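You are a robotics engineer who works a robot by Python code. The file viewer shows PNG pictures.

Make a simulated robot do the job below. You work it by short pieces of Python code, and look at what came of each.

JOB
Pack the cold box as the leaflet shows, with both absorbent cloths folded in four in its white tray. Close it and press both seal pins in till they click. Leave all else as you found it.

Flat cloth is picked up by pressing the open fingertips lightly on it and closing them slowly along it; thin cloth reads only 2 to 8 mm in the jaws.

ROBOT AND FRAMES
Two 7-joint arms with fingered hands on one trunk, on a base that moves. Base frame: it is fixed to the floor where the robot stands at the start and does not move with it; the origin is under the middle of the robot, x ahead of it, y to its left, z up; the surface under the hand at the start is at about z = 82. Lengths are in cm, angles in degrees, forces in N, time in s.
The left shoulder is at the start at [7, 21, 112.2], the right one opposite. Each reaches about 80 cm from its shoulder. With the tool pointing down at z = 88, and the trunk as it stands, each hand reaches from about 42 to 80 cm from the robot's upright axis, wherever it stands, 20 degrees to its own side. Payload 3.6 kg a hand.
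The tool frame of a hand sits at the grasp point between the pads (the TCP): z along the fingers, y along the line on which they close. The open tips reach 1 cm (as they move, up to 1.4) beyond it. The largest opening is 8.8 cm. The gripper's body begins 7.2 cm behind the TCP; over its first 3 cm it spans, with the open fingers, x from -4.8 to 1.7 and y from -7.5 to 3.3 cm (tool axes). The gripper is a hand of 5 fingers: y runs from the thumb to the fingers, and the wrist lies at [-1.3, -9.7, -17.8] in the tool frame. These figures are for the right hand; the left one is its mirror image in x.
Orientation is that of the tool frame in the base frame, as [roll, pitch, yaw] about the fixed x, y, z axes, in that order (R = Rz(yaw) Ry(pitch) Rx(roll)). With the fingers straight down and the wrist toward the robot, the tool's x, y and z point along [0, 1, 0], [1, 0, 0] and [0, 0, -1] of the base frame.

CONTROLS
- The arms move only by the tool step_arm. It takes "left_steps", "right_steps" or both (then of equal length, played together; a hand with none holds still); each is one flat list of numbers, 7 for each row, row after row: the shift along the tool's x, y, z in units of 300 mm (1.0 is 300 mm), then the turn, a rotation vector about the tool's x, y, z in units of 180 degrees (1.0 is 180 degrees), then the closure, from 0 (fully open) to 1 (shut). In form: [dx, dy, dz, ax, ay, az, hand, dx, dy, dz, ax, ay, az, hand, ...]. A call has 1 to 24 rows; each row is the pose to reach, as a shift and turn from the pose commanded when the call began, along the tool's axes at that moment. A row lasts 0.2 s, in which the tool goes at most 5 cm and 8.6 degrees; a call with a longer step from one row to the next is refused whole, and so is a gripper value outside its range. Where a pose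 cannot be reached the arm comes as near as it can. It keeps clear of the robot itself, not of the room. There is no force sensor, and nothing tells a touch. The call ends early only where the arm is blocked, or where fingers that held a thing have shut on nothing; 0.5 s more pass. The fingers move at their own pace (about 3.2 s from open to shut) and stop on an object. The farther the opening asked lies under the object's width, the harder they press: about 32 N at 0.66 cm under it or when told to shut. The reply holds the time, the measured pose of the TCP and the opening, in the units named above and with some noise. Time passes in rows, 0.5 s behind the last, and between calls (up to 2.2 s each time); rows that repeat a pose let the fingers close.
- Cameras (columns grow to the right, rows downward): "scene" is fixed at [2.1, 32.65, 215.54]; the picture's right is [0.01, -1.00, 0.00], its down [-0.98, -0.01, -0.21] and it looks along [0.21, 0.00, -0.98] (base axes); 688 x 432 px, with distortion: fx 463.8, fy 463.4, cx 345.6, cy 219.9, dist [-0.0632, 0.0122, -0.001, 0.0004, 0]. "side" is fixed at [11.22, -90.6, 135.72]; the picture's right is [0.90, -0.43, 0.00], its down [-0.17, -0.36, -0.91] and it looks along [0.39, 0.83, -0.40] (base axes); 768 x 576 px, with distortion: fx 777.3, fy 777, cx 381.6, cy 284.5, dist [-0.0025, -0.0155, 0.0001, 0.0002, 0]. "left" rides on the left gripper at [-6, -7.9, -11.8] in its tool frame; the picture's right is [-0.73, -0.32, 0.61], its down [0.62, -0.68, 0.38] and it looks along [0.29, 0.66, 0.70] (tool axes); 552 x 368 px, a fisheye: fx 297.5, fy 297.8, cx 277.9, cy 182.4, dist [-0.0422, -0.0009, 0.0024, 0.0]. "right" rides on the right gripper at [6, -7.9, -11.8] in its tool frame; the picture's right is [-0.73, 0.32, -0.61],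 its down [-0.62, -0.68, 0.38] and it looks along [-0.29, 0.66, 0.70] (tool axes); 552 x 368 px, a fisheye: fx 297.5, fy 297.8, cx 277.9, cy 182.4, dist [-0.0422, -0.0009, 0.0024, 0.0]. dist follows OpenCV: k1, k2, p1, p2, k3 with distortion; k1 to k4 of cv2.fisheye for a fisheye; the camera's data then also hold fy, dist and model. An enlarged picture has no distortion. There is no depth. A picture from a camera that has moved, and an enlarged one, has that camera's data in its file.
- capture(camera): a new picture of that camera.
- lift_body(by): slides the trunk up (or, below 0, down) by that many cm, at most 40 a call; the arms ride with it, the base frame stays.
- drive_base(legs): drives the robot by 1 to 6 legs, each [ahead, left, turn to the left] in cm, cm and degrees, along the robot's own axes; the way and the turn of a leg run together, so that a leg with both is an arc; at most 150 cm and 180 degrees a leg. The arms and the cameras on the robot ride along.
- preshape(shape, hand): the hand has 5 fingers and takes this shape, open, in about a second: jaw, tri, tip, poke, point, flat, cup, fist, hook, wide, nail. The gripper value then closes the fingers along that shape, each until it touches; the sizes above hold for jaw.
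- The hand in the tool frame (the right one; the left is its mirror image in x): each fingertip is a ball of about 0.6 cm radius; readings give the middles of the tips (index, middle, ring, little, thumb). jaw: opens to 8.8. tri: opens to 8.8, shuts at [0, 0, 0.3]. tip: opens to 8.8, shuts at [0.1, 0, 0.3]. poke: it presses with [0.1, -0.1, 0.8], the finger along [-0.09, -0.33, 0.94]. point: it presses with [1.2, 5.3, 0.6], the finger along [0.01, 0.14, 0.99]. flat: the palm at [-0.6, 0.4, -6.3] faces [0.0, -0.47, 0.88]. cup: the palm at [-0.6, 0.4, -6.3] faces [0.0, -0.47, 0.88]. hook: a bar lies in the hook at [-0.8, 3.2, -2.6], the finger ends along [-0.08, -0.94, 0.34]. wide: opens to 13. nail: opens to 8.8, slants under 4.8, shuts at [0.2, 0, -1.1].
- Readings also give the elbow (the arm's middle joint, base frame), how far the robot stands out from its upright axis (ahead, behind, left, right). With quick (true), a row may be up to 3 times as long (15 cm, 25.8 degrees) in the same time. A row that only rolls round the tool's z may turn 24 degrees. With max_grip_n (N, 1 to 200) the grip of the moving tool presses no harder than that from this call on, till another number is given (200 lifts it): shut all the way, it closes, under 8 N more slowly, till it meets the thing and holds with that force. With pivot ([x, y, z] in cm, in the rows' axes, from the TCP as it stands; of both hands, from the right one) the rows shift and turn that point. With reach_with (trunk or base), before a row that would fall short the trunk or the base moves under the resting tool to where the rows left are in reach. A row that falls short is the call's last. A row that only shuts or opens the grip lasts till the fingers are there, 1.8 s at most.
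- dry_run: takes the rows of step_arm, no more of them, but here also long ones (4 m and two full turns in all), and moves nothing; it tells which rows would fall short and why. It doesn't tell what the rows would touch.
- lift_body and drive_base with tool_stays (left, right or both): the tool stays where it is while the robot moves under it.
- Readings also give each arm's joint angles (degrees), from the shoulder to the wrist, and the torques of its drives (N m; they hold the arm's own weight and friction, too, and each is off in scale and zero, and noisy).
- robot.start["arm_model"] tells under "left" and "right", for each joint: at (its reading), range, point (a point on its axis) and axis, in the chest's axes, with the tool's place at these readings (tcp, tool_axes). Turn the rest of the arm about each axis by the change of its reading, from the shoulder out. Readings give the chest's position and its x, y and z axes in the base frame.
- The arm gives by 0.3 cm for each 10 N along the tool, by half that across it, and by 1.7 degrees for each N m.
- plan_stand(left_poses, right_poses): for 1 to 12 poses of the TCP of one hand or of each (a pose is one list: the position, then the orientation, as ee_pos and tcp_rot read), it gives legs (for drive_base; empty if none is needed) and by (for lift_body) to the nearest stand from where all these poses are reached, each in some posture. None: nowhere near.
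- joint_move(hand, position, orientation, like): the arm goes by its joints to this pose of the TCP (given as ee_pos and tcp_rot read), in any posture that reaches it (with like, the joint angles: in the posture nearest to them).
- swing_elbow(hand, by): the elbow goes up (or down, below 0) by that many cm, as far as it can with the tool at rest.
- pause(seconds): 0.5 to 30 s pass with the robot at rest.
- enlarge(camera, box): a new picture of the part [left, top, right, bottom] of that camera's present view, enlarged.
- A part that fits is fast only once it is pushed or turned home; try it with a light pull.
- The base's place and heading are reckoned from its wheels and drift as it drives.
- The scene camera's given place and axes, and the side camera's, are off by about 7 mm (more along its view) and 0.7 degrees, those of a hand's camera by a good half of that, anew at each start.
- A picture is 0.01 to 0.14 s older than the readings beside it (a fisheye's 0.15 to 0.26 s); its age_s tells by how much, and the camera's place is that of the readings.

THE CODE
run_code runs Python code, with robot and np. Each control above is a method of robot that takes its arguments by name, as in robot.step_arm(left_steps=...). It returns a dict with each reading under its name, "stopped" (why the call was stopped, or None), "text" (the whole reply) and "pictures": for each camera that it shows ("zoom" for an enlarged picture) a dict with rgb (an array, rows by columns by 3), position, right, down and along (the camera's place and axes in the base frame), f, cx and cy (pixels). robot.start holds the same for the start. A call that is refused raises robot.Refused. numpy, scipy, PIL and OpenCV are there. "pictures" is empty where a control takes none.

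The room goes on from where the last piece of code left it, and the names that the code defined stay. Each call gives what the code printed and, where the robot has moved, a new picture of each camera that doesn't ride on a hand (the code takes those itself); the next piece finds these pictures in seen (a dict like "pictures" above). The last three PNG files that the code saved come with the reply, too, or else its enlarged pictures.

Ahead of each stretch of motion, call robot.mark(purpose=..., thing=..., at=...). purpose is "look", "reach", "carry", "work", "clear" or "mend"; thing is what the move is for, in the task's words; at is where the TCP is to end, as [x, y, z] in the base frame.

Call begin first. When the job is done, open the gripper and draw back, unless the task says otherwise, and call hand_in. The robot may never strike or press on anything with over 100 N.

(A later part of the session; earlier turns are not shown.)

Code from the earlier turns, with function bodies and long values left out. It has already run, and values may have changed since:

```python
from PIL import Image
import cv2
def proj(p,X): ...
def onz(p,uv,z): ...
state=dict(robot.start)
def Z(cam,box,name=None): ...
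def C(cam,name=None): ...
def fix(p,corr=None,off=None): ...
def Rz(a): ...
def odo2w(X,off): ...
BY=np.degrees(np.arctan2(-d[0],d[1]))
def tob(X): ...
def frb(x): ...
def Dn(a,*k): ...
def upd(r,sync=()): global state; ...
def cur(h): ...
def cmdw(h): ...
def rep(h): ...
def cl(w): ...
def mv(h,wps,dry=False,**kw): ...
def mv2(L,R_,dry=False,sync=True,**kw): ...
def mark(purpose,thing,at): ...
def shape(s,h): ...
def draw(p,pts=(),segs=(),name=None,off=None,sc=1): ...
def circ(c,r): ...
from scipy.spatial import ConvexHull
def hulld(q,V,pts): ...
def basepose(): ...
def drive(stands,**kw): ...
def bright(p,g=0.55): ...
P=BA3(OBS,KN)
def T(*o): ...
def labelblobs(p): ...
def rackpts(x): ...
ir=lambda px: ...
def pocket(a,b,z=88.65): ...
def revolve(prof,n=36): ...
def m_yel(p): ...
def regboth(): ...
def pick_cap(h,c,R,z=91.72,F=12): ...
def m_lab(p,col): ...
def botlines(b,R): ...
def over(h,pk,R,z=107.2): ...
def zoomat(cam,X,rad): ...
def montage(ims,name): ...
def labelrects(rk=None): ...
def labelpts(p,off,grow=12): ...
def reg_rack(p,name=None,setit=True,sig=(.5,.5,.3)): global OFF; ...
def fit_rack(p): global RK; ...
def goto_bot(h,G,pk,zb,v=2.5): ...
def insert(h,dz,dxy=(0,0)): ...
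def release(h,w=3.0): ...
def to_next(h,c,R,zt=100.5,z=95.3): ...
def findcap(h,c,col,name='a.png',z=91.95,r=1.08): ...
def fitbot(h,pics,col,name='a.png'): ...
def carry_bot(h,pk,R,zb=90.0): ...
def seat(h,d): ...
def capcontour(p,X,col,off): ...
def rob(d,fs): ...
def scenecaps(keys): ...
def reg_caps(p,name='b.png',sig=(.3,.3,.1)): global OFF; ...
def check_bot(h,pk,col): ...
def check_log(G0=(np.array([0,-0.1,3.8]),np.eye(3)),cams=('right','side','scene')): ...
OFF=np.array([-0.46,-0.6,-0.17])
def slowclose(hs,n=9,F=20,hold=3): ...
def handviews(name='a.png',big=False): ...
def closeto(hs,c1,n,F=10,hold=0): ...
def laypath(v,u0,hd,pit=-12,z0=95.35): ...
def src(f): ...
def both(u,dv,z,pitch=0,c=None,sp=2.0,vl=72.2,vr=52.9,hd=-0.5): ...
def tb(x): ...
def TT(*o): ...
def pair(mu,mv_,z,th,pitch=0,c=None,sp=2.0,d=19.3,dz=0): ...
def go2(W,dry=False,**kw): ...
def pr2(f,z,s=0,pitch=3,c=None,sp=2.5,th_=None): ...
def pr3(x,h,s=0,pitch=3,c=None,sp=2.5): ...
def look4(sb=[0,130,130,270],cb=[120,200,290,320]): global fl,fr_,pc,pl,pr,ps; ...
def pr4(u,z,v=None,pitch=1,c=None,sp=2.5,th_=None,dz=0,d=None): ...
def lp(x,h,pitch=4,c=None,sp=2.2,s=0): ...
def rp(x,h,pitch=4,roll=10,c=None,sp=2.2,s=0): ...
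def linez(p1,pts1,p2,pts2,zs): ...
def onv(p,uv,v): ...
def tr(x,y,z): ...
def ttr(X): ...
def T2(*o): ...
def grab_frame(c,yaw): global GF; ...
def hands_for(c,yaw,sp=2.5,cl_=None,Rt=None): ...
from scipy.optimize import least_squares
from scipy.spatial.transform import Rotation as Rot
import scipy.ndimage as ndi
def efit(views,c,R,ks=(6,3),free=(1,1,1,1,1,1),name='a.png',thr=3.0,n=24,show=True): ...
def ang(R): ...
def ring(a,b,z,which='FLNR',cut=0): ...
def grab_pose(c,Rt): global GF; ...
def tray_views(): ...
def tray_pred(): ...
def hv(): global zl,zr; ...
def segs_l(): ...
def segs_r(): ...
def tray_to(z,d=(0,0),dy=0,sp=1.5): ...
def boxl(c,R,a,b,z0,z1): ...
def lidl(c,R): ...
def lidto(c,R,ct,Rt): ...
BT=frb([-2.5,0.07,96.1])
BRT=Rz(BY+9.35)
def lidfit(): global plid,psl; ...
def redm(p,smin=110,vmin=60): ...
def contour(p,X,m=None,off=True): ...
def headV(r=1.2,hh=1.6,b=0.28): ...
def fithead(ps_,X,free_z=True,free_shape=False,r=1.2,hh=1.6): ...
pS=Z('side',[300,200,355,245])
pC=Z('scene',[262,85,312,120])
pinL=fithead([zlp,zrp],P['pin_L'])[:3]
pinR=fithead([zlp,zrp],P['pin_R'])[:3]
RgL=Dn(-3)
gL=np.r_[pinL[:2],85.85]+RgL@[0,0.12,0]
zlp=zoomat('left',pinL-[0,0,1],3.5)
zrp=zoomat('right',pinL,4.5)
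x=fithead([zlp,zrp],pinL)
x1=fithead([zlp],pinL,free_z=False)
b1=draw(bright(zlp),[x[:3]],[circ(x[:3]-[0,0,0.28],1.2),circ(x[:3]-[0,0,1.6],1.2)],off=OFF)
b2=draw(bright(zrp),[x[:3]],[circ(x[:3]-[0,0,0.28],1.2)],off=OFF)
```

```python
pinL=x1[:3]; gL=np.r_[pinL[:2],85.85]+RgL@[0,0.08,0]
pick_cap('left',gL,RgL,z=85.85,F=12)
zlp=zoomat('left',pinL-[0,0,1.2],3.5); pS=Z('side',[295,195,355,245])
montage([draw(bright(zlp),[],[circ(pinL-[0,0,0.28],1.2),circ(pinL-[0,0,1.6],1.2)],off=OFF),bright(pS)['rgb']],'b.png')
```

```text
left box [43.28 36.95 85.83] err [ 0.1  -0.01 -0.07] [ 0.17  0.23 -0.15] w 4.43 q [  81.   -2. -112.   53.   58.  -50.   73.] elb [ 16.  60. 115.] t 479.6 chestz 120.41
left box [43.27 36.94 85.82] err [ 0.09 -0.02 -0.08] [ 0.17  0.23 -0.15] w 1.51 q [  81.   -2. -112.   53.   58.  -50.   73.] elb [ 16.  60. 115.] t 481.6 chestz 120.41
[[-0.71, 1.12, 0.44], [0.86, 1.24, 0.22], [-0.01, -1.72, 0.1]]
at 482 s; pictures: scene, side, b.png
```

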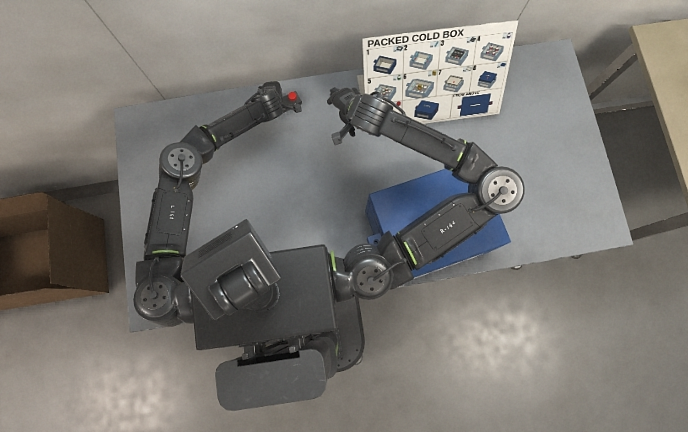

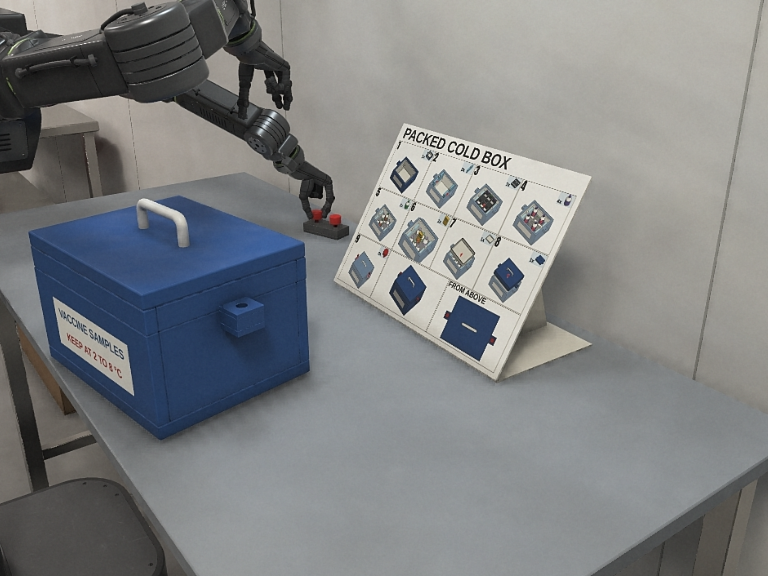

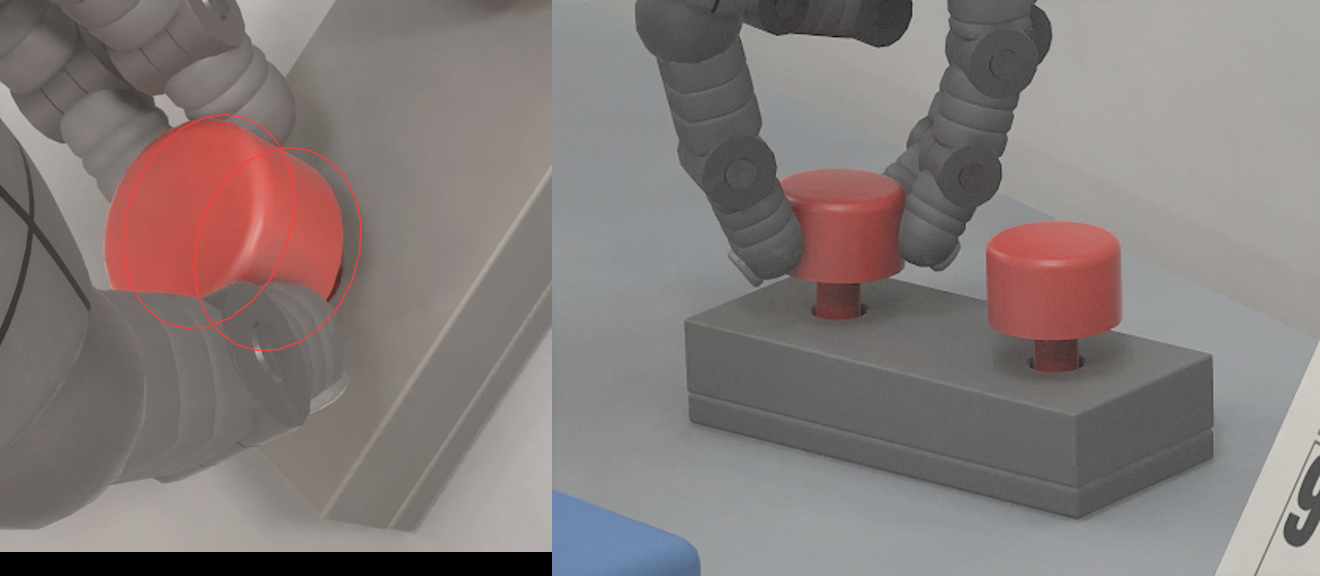

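```python
pc0,Rc0=cmdw('left')
mark('carry','left seal pin',frb([27,60,104]))
mv('left',[(pc0+[0,0,1.8],None,None,0.7),(pc0+[0,0,4.0],None,None,1.3)]); print(np.array(state['left_fingertips'])[[0,1,4]].tolist())
pm,Rm=cur('left')
zlp=zoomat('left',pm-[0,0,1.4],3.2); zrp=zoomat('right',pm-[0,0,1.4],3.5); pS=Z('side',[295,180,355,240])
montage([bright(zlp)['rgb'],bright(zrp)['rgb']],'a.png'); Image.fromarray(bright(pS)['rgb']).save('b.png')
```

```text
left box [43.21 36.95 89.84] err [ 0.03 -0.02 -0.06] [ 0.17  0.23 -0.15] w 1.51 q [  86.    1. -110.   58.   59.  -54.   73.] elb [ 17.  61. 117.] t 483.5 chestz 120.41
[[-0.71, 1.12, 0.44], [0.86, 1.24, 0.22], [-0.01, -1.72, 0.1]]
at 483 s; pictures: scene, side, a.png, b.png
```

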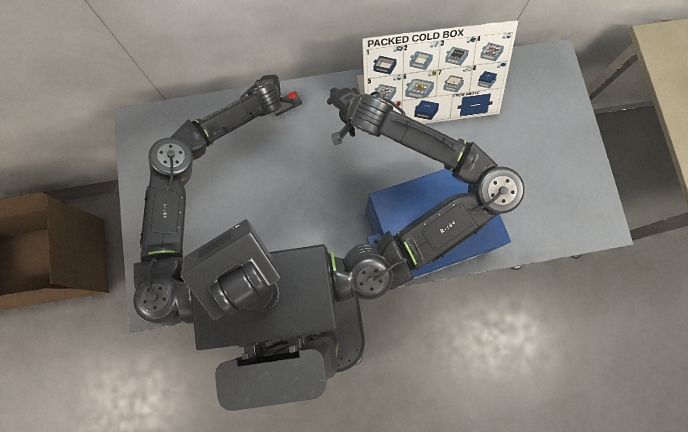

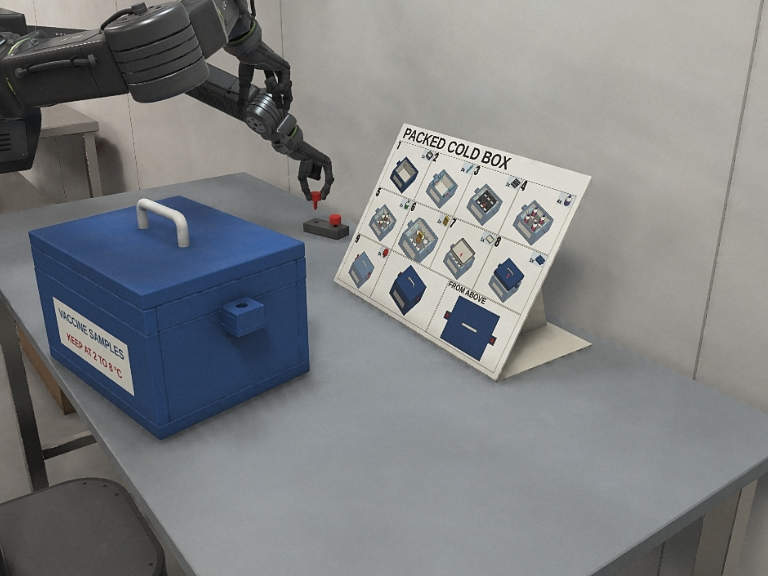

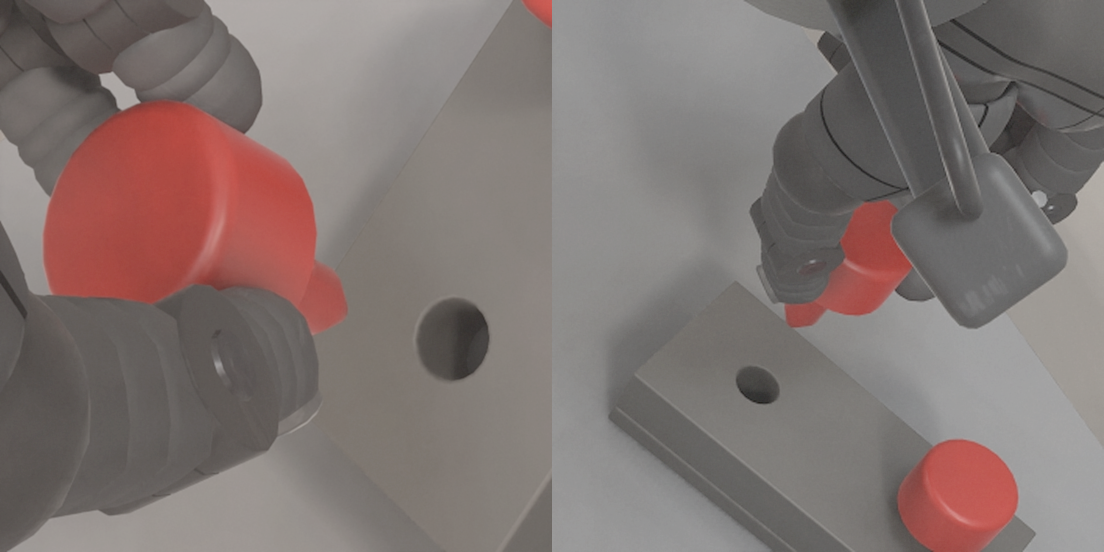

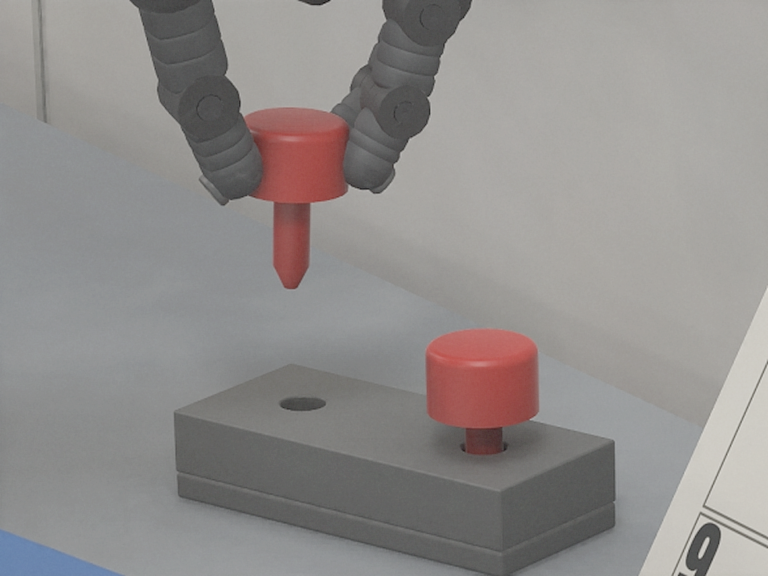

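```python
HV=headV(); SV=revolve([(-1.6,0.39),(-3.25,0.39),(-3.8,0.17)],36)
def pinfit(views,c,ax=(0,0),name='a.png',free=(1,1,1,1,1)):
    # views: (pic, shift added to the model for that picture); c: head top centre
    obs=[]
    for p,d in views:
        m=ndi.binary_opening(redm(p,100,35),iterations=2); q=fix(p,off=OFF)
        cs=np.concatenate([k_[::3,0,:] for k_ in cv2.findContours(m.astype(np.uint8),cv2.RETR_EXTERNAL,cv2.CHAIN_APPROX_NONE)[0] if len(k_)>30]).astype(float)
        e=np.minimum(hulld(q,HV+c+d,cs),hulld(q,SV+c+d,cs)); sc=q['f']/np.linalg.norm(q['position']-c)
        H_,W_=m.shape; cs=cs[(e<0.7*sc)&(cs[:,0]>1)&(cs[:,0]<W_-2)&(cs[:,1]>1)&(cs[:,1]<H_-2)]
        obs.append((p,q,cs,np.array(d,float),sc))
    x0=np.r_[c,ax]; fr=np.array(free,bool)
    def mdl(x):
        R=Rot.from_rotvec(np.radians([x[3],x[4],0])).as_matrix(); return R,HV@R.T+x[:3],SV@R.T+x[:3]
    def f(y,sep=False):
        x=x0.copy(); x[fr]=y; R,A,B=mdl(x); es=[np.minimum(hulld(q,A+d,cs),hulld(q,B+d,cs))/sc*60 for p,q,cs,d,sc in obs]
        return es if sep else np.concatenate(es)
    y=x0[fr]
    for fs in (8,4,2,1): y=least_squares(f,y,loss='cauchy',f_scale=fs).x
    x=x0.copy(); x[fr]=y; R,A,B=mdl(x); ims=[]
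    for (p,q,cs,d,sc),e in zip(obs,f(y,True)):
        im=np.ascontiguousarray(bright(p)['rgb']).copy()
        for V in (A,B):
            u=proj(q,V+d); cv2.polylines(im,[np.round(u[ConvexHull(u).vertices]*16).astype(np.int32)],True,(255,255,0),1,cv2.LINE_AA,4)
        ims.append(im)
    montage(ims,name)
    print('top',tob(x[:3]),'axis',Rz(BY).T@R[:,2],'tip',tob(x[:3]-3.8*R[:,2]),'med',[np.round(np.median(np.abs(e)),2) for e in f(y,True)])
    return x[:3],R[:,2]
dF=Rz(BY)@[0.43,0.23,-0.09]
top,axv=pinfit([(zlp,np.zeros(3)),(zrp,np.zeros(3)),(pS,dF)],pm+Rz(BY)@[-0.25,0.1,0.55])
PIN={'left':(Rm.T@(top-pm),Rm.T@axv)}; print(PIN, Rm.T@(top-3.8*axv-pm))
top2,axv2=pinfit([(zlp,np.zeros(3))],top,name='b.png',free=(1,1,0,1,1))
```

```text
top [43.23 37.19 90.37] axis [0.08 0.02 1.  ] tip [42.94 37.1  86.58] med [np.float64(1.27), np.float64(10.31), np.float64(1.1)]
{'left': (array([ 0.25,  0.  , -0.53]), array([ 0.04,  0.07, -1.  ]))} [ 0.11 -0.28  3.26]
top [43.19 37.15 90.37] axis [ 0.05 -0.02  1.  ] tip [43.   37.23 86.58] med [np.float64(0.68)]
at 483 s; pictures: a.png, b.png
```

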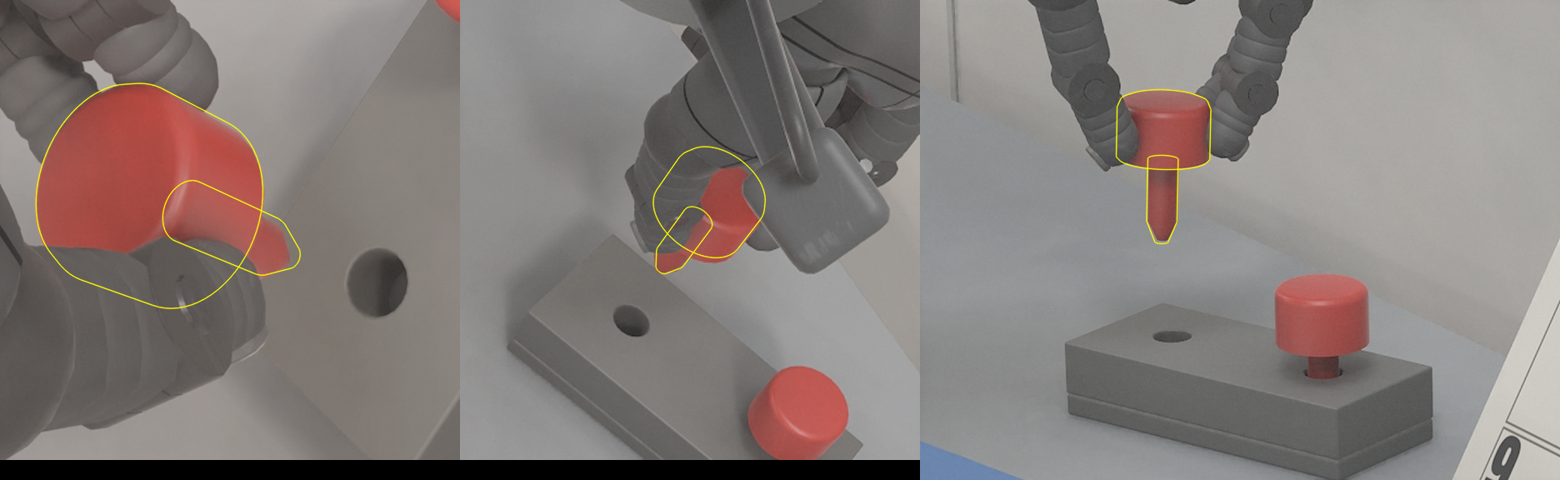

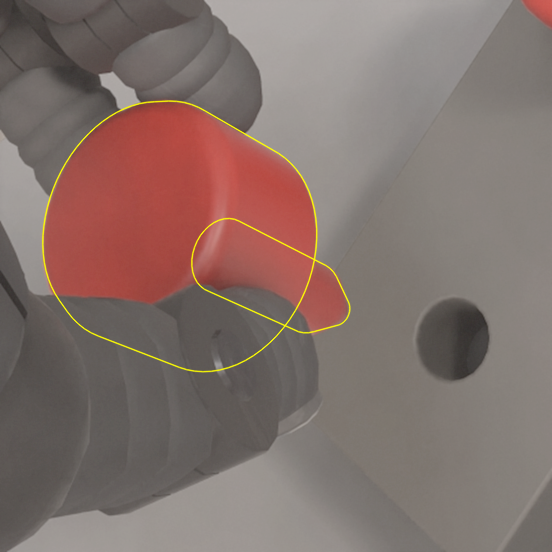

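```python
PIN={'left':(Rm.T@(top2-pm),Rm.T@axv2)}; print(PIN)
bx,by,bt=basepose(); Bw=odo2w(np.array([bx,by,0.]),OFF) if False else np.array([bx,by,0.])
def relb(a,l,z): 
    bx,by,bt=basepose(); return np.array([bx,by,0.])+Rz(bt)@[a,l,z]
carL=relb(50,19,96.5); hdg=basepose()[2]-BY
pinR=fithead([zrp],pinR,free_z=False)[:3]
RgR=Dn(8); gR=np.r_[pinR[:2],85.85]+RgR@[0,0.08,0]
mark('reach','right seal pin',gR)
pcL=cmdw('left')[0]
L_=[((pcL+carL)/2+[0,0,1.5],None,None,3.4),(carL,Dn(hdg),None,3.4),(None,None,None,1)]
R_=[(frb([33,24.5,102]),Dn(15),cl(4.4),3.8),(gR+Rz(BY)@[-1.5,-1.0,5.5],RgR,None,3.8),(gR+[0,0,3.2],RgR,None,1.8)]
r=mv2(L_,R_,dry=True)
if 'every row' in r['text']:
    mv2(L_,R_)
    zrp=zoomat('right',pinR-[0,0,1],3.5)
    x1=fithead([zrp],pinR,free_z=False)
    b2=draw(bright(zrp),[x1[:3]],[circ(x1[:3]-[0,0,0.28],1.2),circ(x1[:3]-[0,0,1.6],1.2)],'b.png',off=OFF); print(state['right_fingertips'],state['left_fingertips'])
```

```text
{'left': (array([ 0.21, -0.03, -0.53]), array([-0.01,  0.05, -1.  ]))}
head [44.65 32.26 86.39] r,h [1.2 1.6] med 0.34
12 rows; every row is in reach
left fingertips at the last pose, as now bent (base frame): [[47.9, 73.8, 96.0], [47.9, 75.4, 96.1], [45.8, 76.3, 101.8], [45.6, 77.2, 102.2], [45.0, 74.1, 96.2]]
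right fingertips at the last pose, as now bent (base frame): [[72.1, 51.8, 88.7], [72.6, 50.5, 88.6], [67.8, 47.3, 93.6], [68.0, 46.4, 94.1], [62.9, 47.9, 88.9]]
left box [28.73 60.66 96.4 ] err [-0.03 -0.01 -0.1 ] [-0.03  0.2  -0.2 ] w 1.44 q [ 101.   55. -115.  123.   48.  -63.   82.] elb [  6.  87. 123.] t 487.0 chestz 120.36
right box [44.75 32.4  88.95] err [-0.    0.13 -0.1 ] [-0.25  0.13  0.03] w 4.28 q [  84.   22. -106.   70.   59.  -45.   57.] elb [ 15.  12. 116.] t 487.0 chestz 120.36
head [44.63 32.25 86.39] r,h [1.2 1.6] med 0.82
[[0.76, 2.77, 0.36], [-0.72, 2.79, 0.29], [-2.15, -0.63, -4.7], [-3.12, -0.73, -5.23], [0.01, -2.85, 0.17]] [[-0.71, 1.12, 0.44], [0.86, 1.24, 0.22], [2.02, -0.48, -5.51], [3.16, -0.46, -5.95], [0.02, -1.71, 0.32]]
at 487 s; pictures: scene, side, b.png
```

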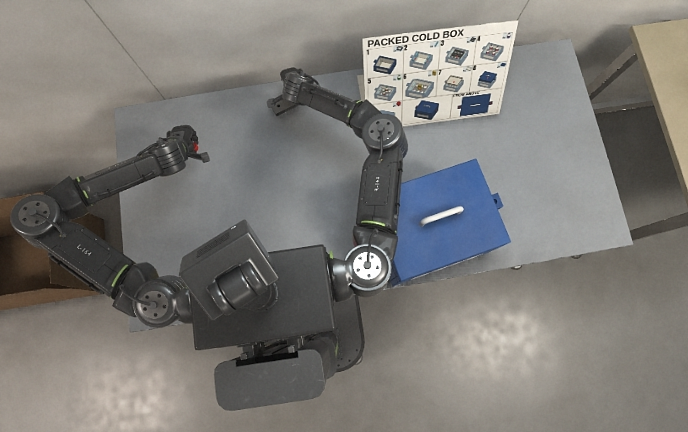

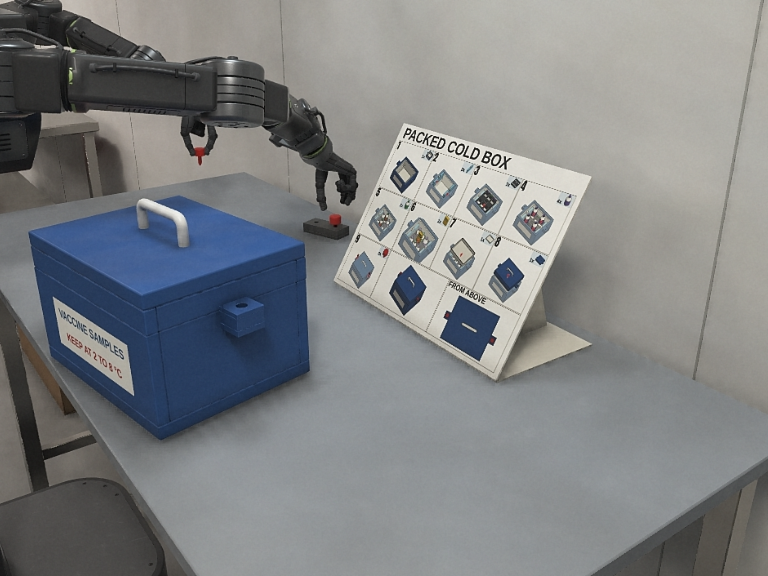

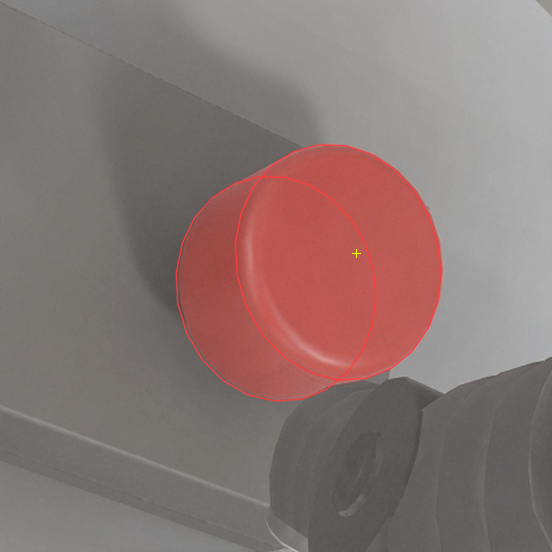

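```python
pinR=x1[:3]; gR=np.r_[pinR[:2],85.85]+RgR@[0.05,0.05,0]
pick_cap('right',gR,RgR,z=85.87,F=12)
pS=Z('side',[300,195,360,245],'b.png')
w=state['right_width']
if 1.1<w<2.3:
    pc0,Rc0=cmdw('right')
    mark('carry','right seal pin',relb(50,-19,96.5))
    mv('right',[(pc0+[0,0,1.8],None,None,0.7),(pc0+[0,0,4.0],None,None,1.3)]); print(np.array(state['right_fingertips'])[[0,1,4]].tolist())
    pm,Rm=cur('right')
    zrp=zoomat('right',pm-[0,0,1.4],3.2); pS=Z('side',[305,180,365,240],'c.png')
    top2,axv2=pinfit([(zrp,np.zeros(3))],pm+[0,0,0.55],name='a.png',free=(1,1,0,1,1))
    PIN['right']=(Rm.T@(top2-pm),Rm.T@axv2); print(PIN)
```

```text
right box [44.72 32.31 85.91] err [ 0.04  0.14 -0.06] [-0.06 -0.13  0.05] w 4.28 q [  81.   21. -108.   67.   56.  -41.   59.] elb [ 15.  13. 115.] t 488.2 chestz 120.44
right box [44.72 32.31 85.92] err [ 0.04  0.14 -0.05] [ 0.03 -0.09  0.05] w 1.58 q [  81.   21. -108.   67.   56.  -42.   59.] elb [ 15.  13. 115.] t 490.3 chestz 120.44
[[0.69, 1.19, 0.38], [-0.78, 1.35, 0.27], [0.03, -1.74, 0.23]]
right box [44.72 32.31 89.91] err [ 0.04  0.14 -0.06] [-0.06 -0.13  0.05] w 1.58 q [  85.   24. -106.   71.   59.  -46.   57.] elb [ 15.  12. 117.] t 492.0 chestz 120.44
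[[0.69, 1.19, 0.38], [-0.78, 1.35, 0.27], [0.03, -1.74, 0.23]]
top [44.47 32.25 90.46] axis [-0.03  0.02  1.  ] tip [44.58 32.16 86.66] med [np.float64(1.39)]
{'left': (array([ 0.21, -0.03, -0.53]), array([-0.01,  0.05, -1.  ])), 'right': (array([-0.02, -0.25, -0.55]), array([ 0.03, -0.02, -1.  ]))}
at 492 s; pictures: scene, side, b.png, c.png, a.png
```

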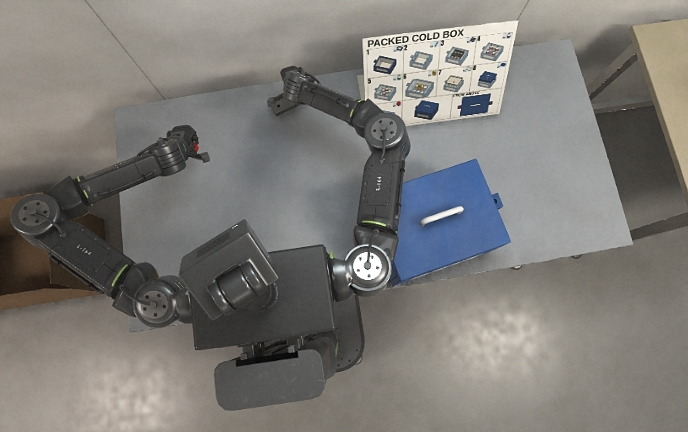

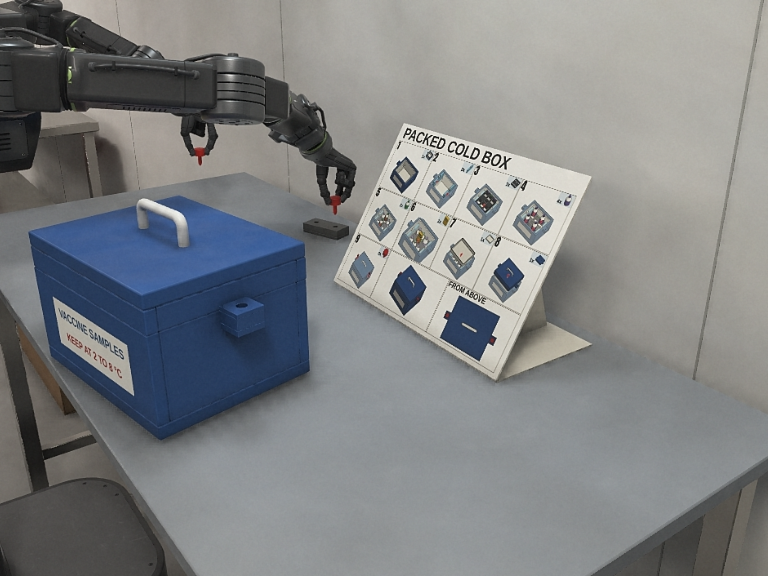

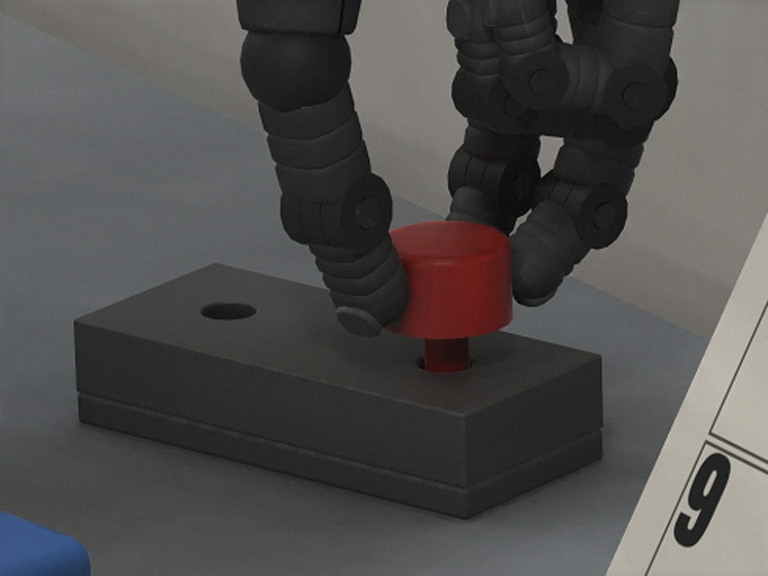

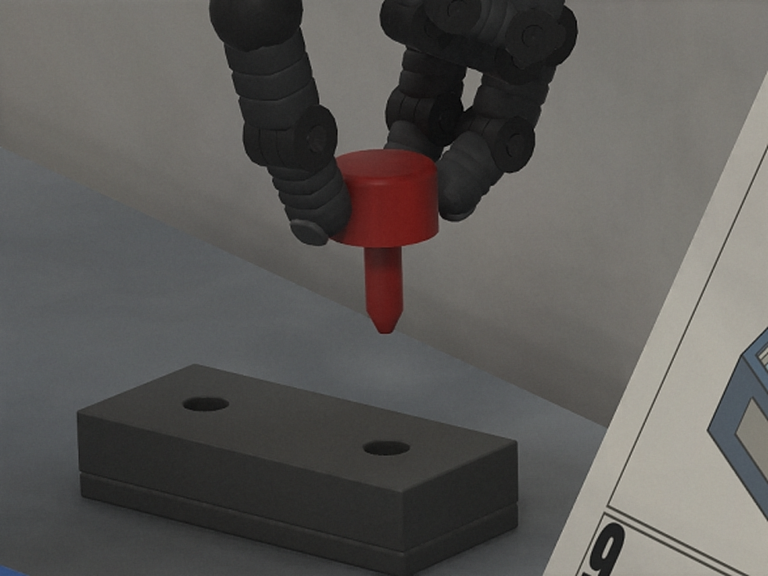

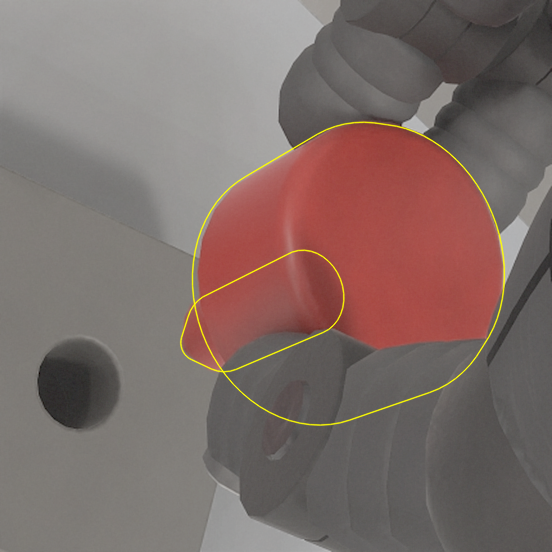

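```python
carR=relb(50,-19,96.5); pc0,Rc0=cmdw('right')
mv('right',[((pc0+carR)/2+[0,0,1.5],None,None,3.2),(carR,Dn(hdg),None,3.2)])
mark('carry','seal pins',frb([-5.8,18.8,109]))
upd(robot.lift_body(by=12.5),sync=('left','right')); rep('left'); rep('right')
if min(cur('left')[0][2],cur('right')[0][2])>108:
    drive([(-52,-8.1,9.4)])
    HL=BT+BRT@[0,16.8,0.8]; HR=BT+BRT@[0,-16.8,0.8]
    zl=zoomat('left',HL,4); zr=zoomat('right',HR,4)
    montage([draw(bright(zl),[HL],[circ(HL,0.68)],off=OFF),draw(bright(zr),[HR],[circ(HR,0.68)],off=OFF)],'a.png')
    pl=C('left'); pr=C('right')
    montage([np.array(Image.fromarray(bright(pl)['rgb']).resize((772,515))),np.array(Image.fromarray(bright(pr)['rgb']).resize((772,515)))],'b.png')
```

```text
right box [28.24 22.74 96.46] err [ 0.05  0.07 -0.04] [ 0.13 -0.18  0.2 ] w 1.58 q [  95.   57. -108.  123.   47.  -65.   79.] elb [  5.  -3. 121.] t 494.1 chestz 120.49
left box [ 28.73  60.53 108.83] err [0. 0. 0.] [0. 0. 0.] w 1.4 q [ 101.   55. -116.  123.   48.  -62.   82.] elb [  6.  87. 136.] t 496.1 chestz 132.92
right box [ 28.25  22.75 108.94] err [0. 0. 0.] [0. 0. 0.] w 1.58 q [  96.   56. -109.  123.   47.  -65.   80.] elb [  5.  -2. 134.] t 496.1 chestz 132.92
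legs [[-34.2  -48.19  10.27]]
base [-51.28  -7.36] 9.42674155834213 [55.0, 27.0, 52.0, 52.0]
left box [ -5.02  19.04 108.93] err [0. 0. 0.] [0. 0. 0.] w 1.44 q [ 101.   55. -115.  123.   48.  -63.   82.] elb [-32.  41. 136.] t 499.9 chestz 132.9
right box [  1.08 -18.26 108.98] err [0. 0. 0.] [0. 0. 0.] w 1.58 q [  96.   56. -109.  123.   47.  -65.   79.] elb [-17. -47. 134.] t 499.9 chestz 132.9
at 500 s; pictures: scene, side, a.png, b.png
```

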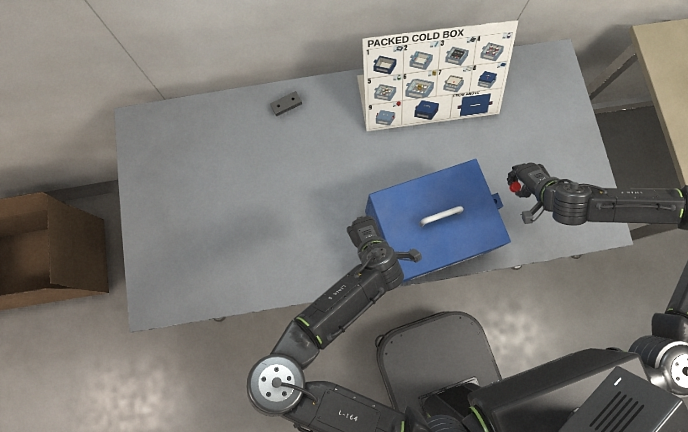

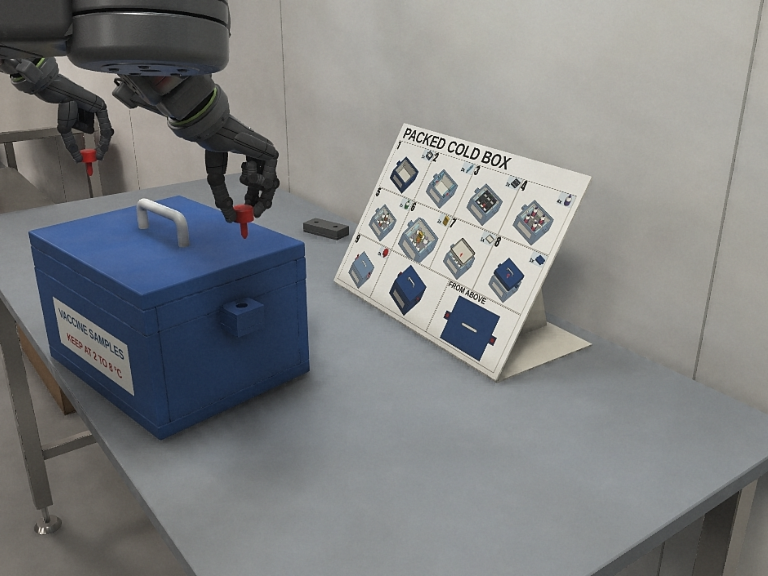

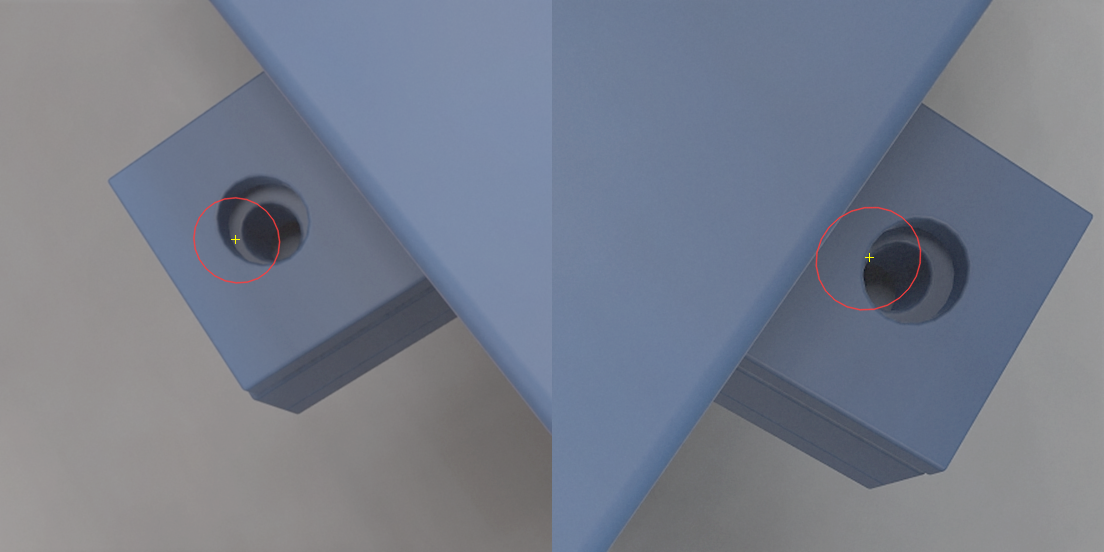

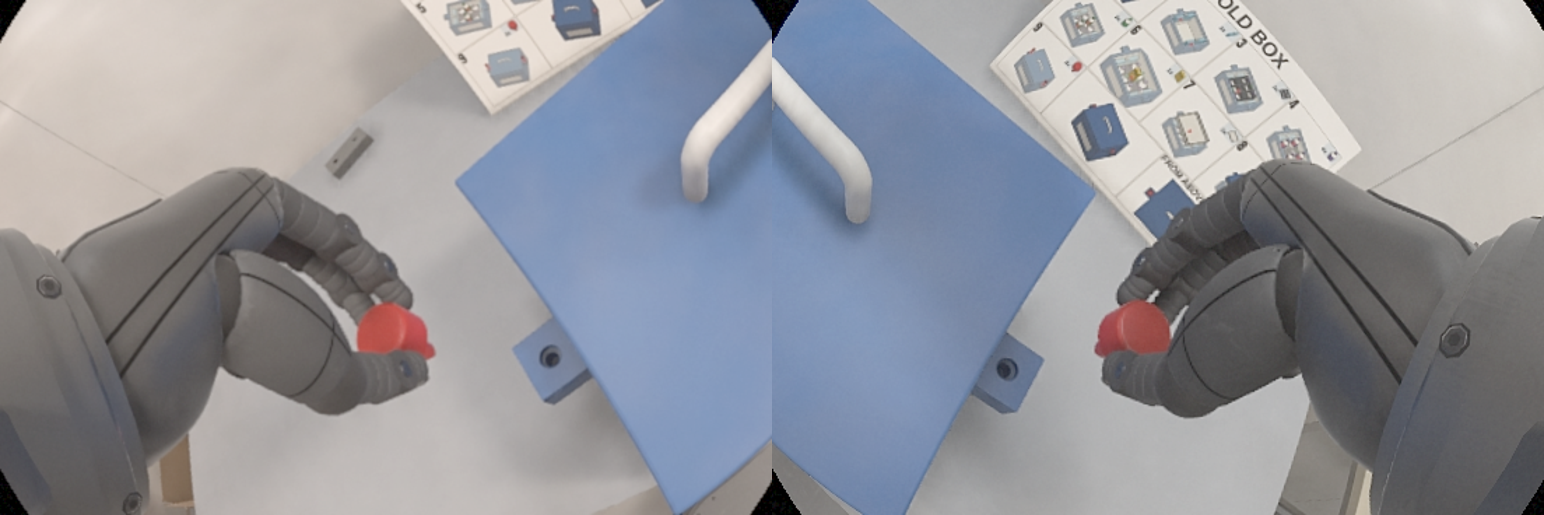

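```python
def circfit(p,X,r,span=0.14,arc=None,name=None,pol=0):
    # fit a horizontal circle of radius r (free) at the height of X to the edges in a hand picture
    q=fix(p,off=OFF); g=ndi.gaussian_filter(p['rgb'].astype(float).mean(2),1.0); X=np.array(X,float)
    for it in range(3):
        pts=[]
        for t in np.linspace(0,2*np.pi,72,endpoint=False):
            d=np.array([np.cos(t),np.sin(t),0]); s=np.linspace(r-span,r+span,41); u=proj(q,X+s[:,None]*d)
            v=ndi.map_coordinates(g,[u[:,1],u[:,0]],order=1); gr=v[4:]-v[:-4]; gr=np.abs(gr) if pol==0 else gr*pol; i=np.argmax(gr)
            if 0<i<len(gr)-1 and gr[i]>1.5: pts.append(X+s[i+2]*d)
        pts=np.array(pts); f=lambda y:np.linalg.norm(pts[:,:2]-y[:2],axis=1)-y[2]
        y=least_squares(f,np.r_[X[:2],r],loss='cauchy',f_scale=0.01).x; X=np.r_[y[:2],X[2]]; r=y[2]; span*=0.7
    print('circle',tob(X),'r',round(r,3),'n',len(pts),'med',round(np.median(np.abs(f(y))),3)); return X,r
ZL=96.9
ims=[];HO={}
for h,p,u1,u2 in(('left',zl,(264,221),(271,231)),('right',zr,(364,271),(345,276))):
    q=fix(p,off=OFF)
    a,ra=circfit(p,onz(q,u1,ZL),0.7); b,rb=circfit(p,onz(q,u2,ZL-0.6),0.49,span=0.1,pol=1)
    HO[h]=(a,b); ims.append(draw(bright(p),[],[circ(a,ra),circ(b,rb)],off=OFF))
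    print(h,'box hole minus lid hole',BRT.T@(b-a))
montage(ims,'a.png')
print('spacing',np.linalg.norm(HO['left'][1]-HO['right'][1]),'yaw',np.degrees(np.arctan2(*(Rz(BY).T@(HO['left'][1]-HO['right'][1]))[[0,1]]*[-1,1])))
for h,nm in(('left','b.png'),('right','c.png')):
    pm,Rm=cur(h); z_=zoomat(h,pm-[0,0,1.4],3.2)
    t_,a_=pinfit([(z_,np.zeros(3))],pm+Rm@PIN[h][0],name=nm,free=(1,1,0,1,1)); print(h,PIN[h],(Rm.T@(t_-pm),Rm.T@a_)); PIN[h]=(Rm.T@(t_-pm),Rm.T@a_)
sR=Z('side',[205,190,285,250]); sL=Z('side',[60,135,116,185]); cR=Z('scene',[495,168,545,203])
montage([bright(sL)['rgb'],bright(sR)['rgb']],'c.png')
```

```text
circle [-5.11 16.13 96.9 ] r 0.722 n 71 med 0.004
circle [-5.18 16.19 96.3 ] r 0.485 n 71 med 0.005
left box hole minus lid hole [-0.06  0.07 -0.6 ]
circle [  0.52 -17.11  96.9 ] r 0.71 n 72 med 0.005
circle [  0.49 -17.04  96.3 ] r 0.47 n 69 med 0.006
right box hole minus lid hole [-0.02  0.08 -0.6 ]
spacing 33.70838411674568 yaw 9.679922275469032
top [ -5.13  19.19 109.46] axis [0.03 0.   1.  ] tip [ -5.23  19.17 105.66] med [np.float64(0.66)]
left (array([ 0.21, -0.03, -0.53]), array([-0.01,  0.05, -1.  ])) (array([ 0.16, -0.09, -0.53]), array([ 0.  ,  0.02, -1.  ]))
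top [  0.64 -18.24 109.53] axis [-0.25  0.12  0.96] tip [  1.61 -18.69 105.88] med [np.float64(1.27)]
right (array([-0.02, -0.25, -0.55]), array([ 0.03, -0.02, -1.  ])) (array([ 0.1 , -0.43, -0.55]), array([ 0.16, -0.23, -0.96]))
at 500 s; pictures: a.png, b.png, c.png
```

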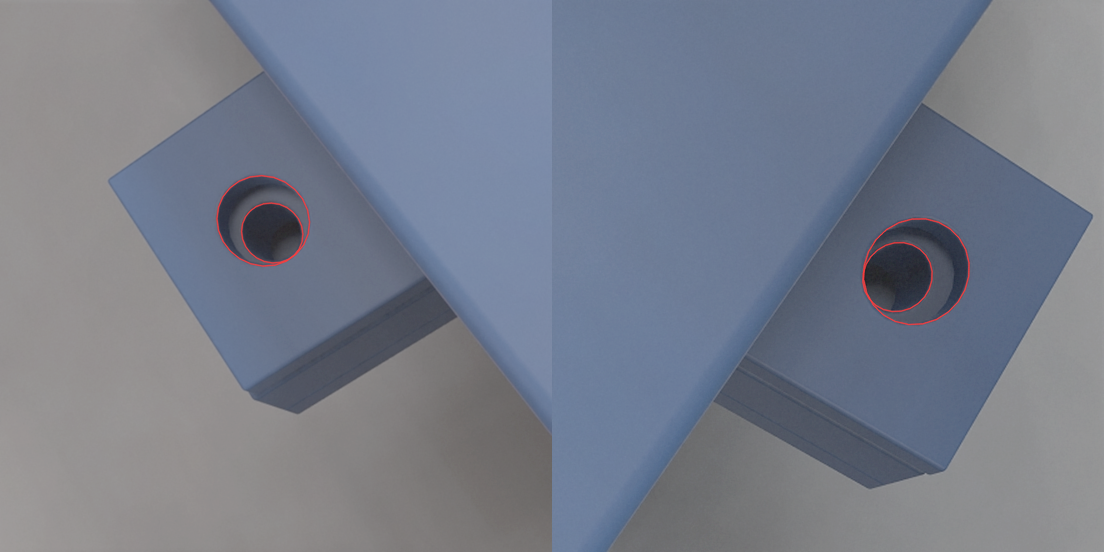

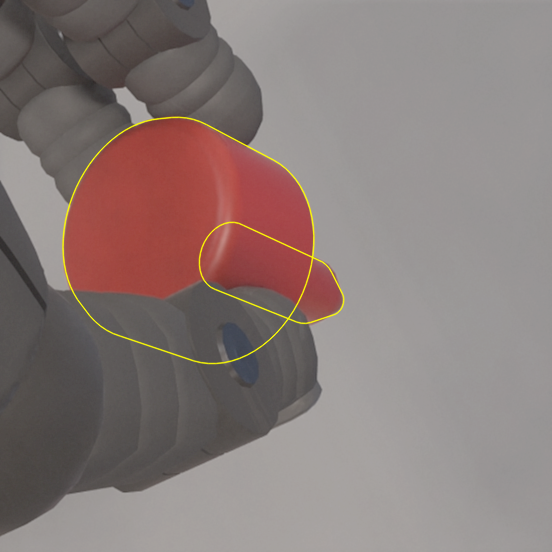

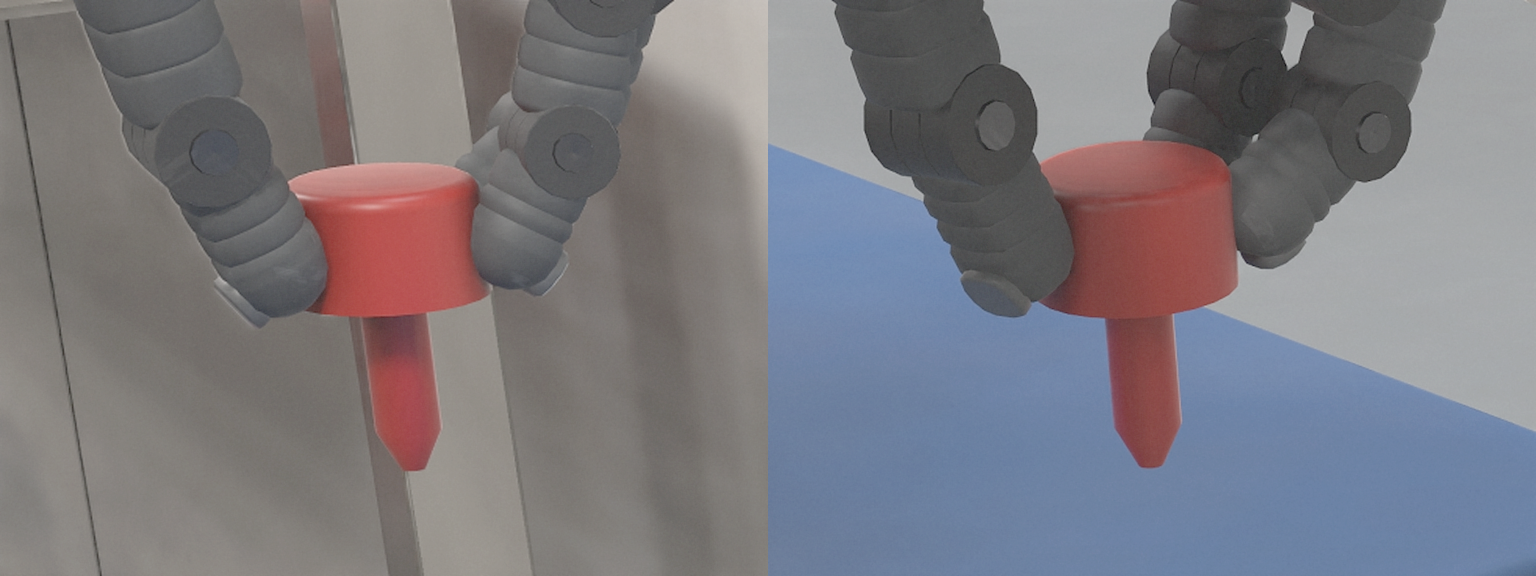

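```python
zh=Z('side',[215,285,275,330])
hS,rS=circfit(zh,HR+[0,0,0.0],0.71,span=0.25)
print('side hole px',proj(fix(zh),hS))
draw(bright(zh),[hS],[circ(hS,rS)],'c.png')
dF=hS-HO['right'][0]; print('dF',Rz(BY).T@dF)
PIN['right']=(np.array([-0.02,-0.25,-0.55]),np.array([0.03,-0.02,-1.]))
res={}
for h,sp,nm in(('left',sL,'a.png'),('right',sR,'b.png')):
    pm,Rm=cur(h); z_=zoomat(h,pm-[0,0,1.4],3.2); t0=pm+Rm@PIN[h][0]
    ts,as_=pinfit([(sp,np.zeros(3))],t0+dF,name=nm,free=(1,0,1,1,1))
    d=ts-t0; print(h,'side shift',Rz(BY).T@d)
    t_,a_=pinfit([(z_,np.zeros(3)),(sp,d)],t0,name=nm,free=(1,1,0,1,1)); res[h]=(Rm.T@(t_-pm),Rm.T@a_); print(h,PIN[h],res[h],'tip',Rm.T@(t_-3.8*a_-pm))
```

```text
circle [  0.08 -16.86  96.9 ] r 0.69 n 72 med 0.007
side hole px [341.94 262.34]
dF [-0.43  0.25 -0.  ]
top [ -5.35  19.4  109.49] axis [0.04 0.08 1.  ] tip [ -5.5   19.08 105.71] med [np.float64(0.82)]
left side shift [-0.22  0.21  0.03]
top [ -5.11  19.25 109.46] axis [0.04 0.07 1.  ] tip [ -5.25  18.99 105.67] med [np.float64(1.26), np.float64(1.53)]
left (array([ 0.16, -0.09, -0.53]), array([ 0.  ,  0.02, -1.  ])) (array([ 0.22, -0.06, -0.53]), array([ 0.06,  0.04, -1.  ])) tip [-0.02 -0.23  3.26]
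top [  0.49 -18.09 109.52] axis [0.02 0.07 1.  ] tip [  0.42 -18.35 105.73] med [np.float64(0.8)]
right side shift [-0.34  0.23 -0.01]
top [  0.86 -18.31 109.53] axis [0.02 0.06 1.  ] tip [  0.78 -18.55 105.74] med [np.float64(1.7), np.float64(0.95)]
right (array([-0.02, -0.25, -0.55]), array([ 0.03, -0.02, -1.  ])) (array([-0.01, -0.22, -0.55]), array([ 0.06,  0.03, -1.  ])) tip [-0.24 -0.35  3.24]
at 500 s; pictures: c.png, a.png, b.png
```

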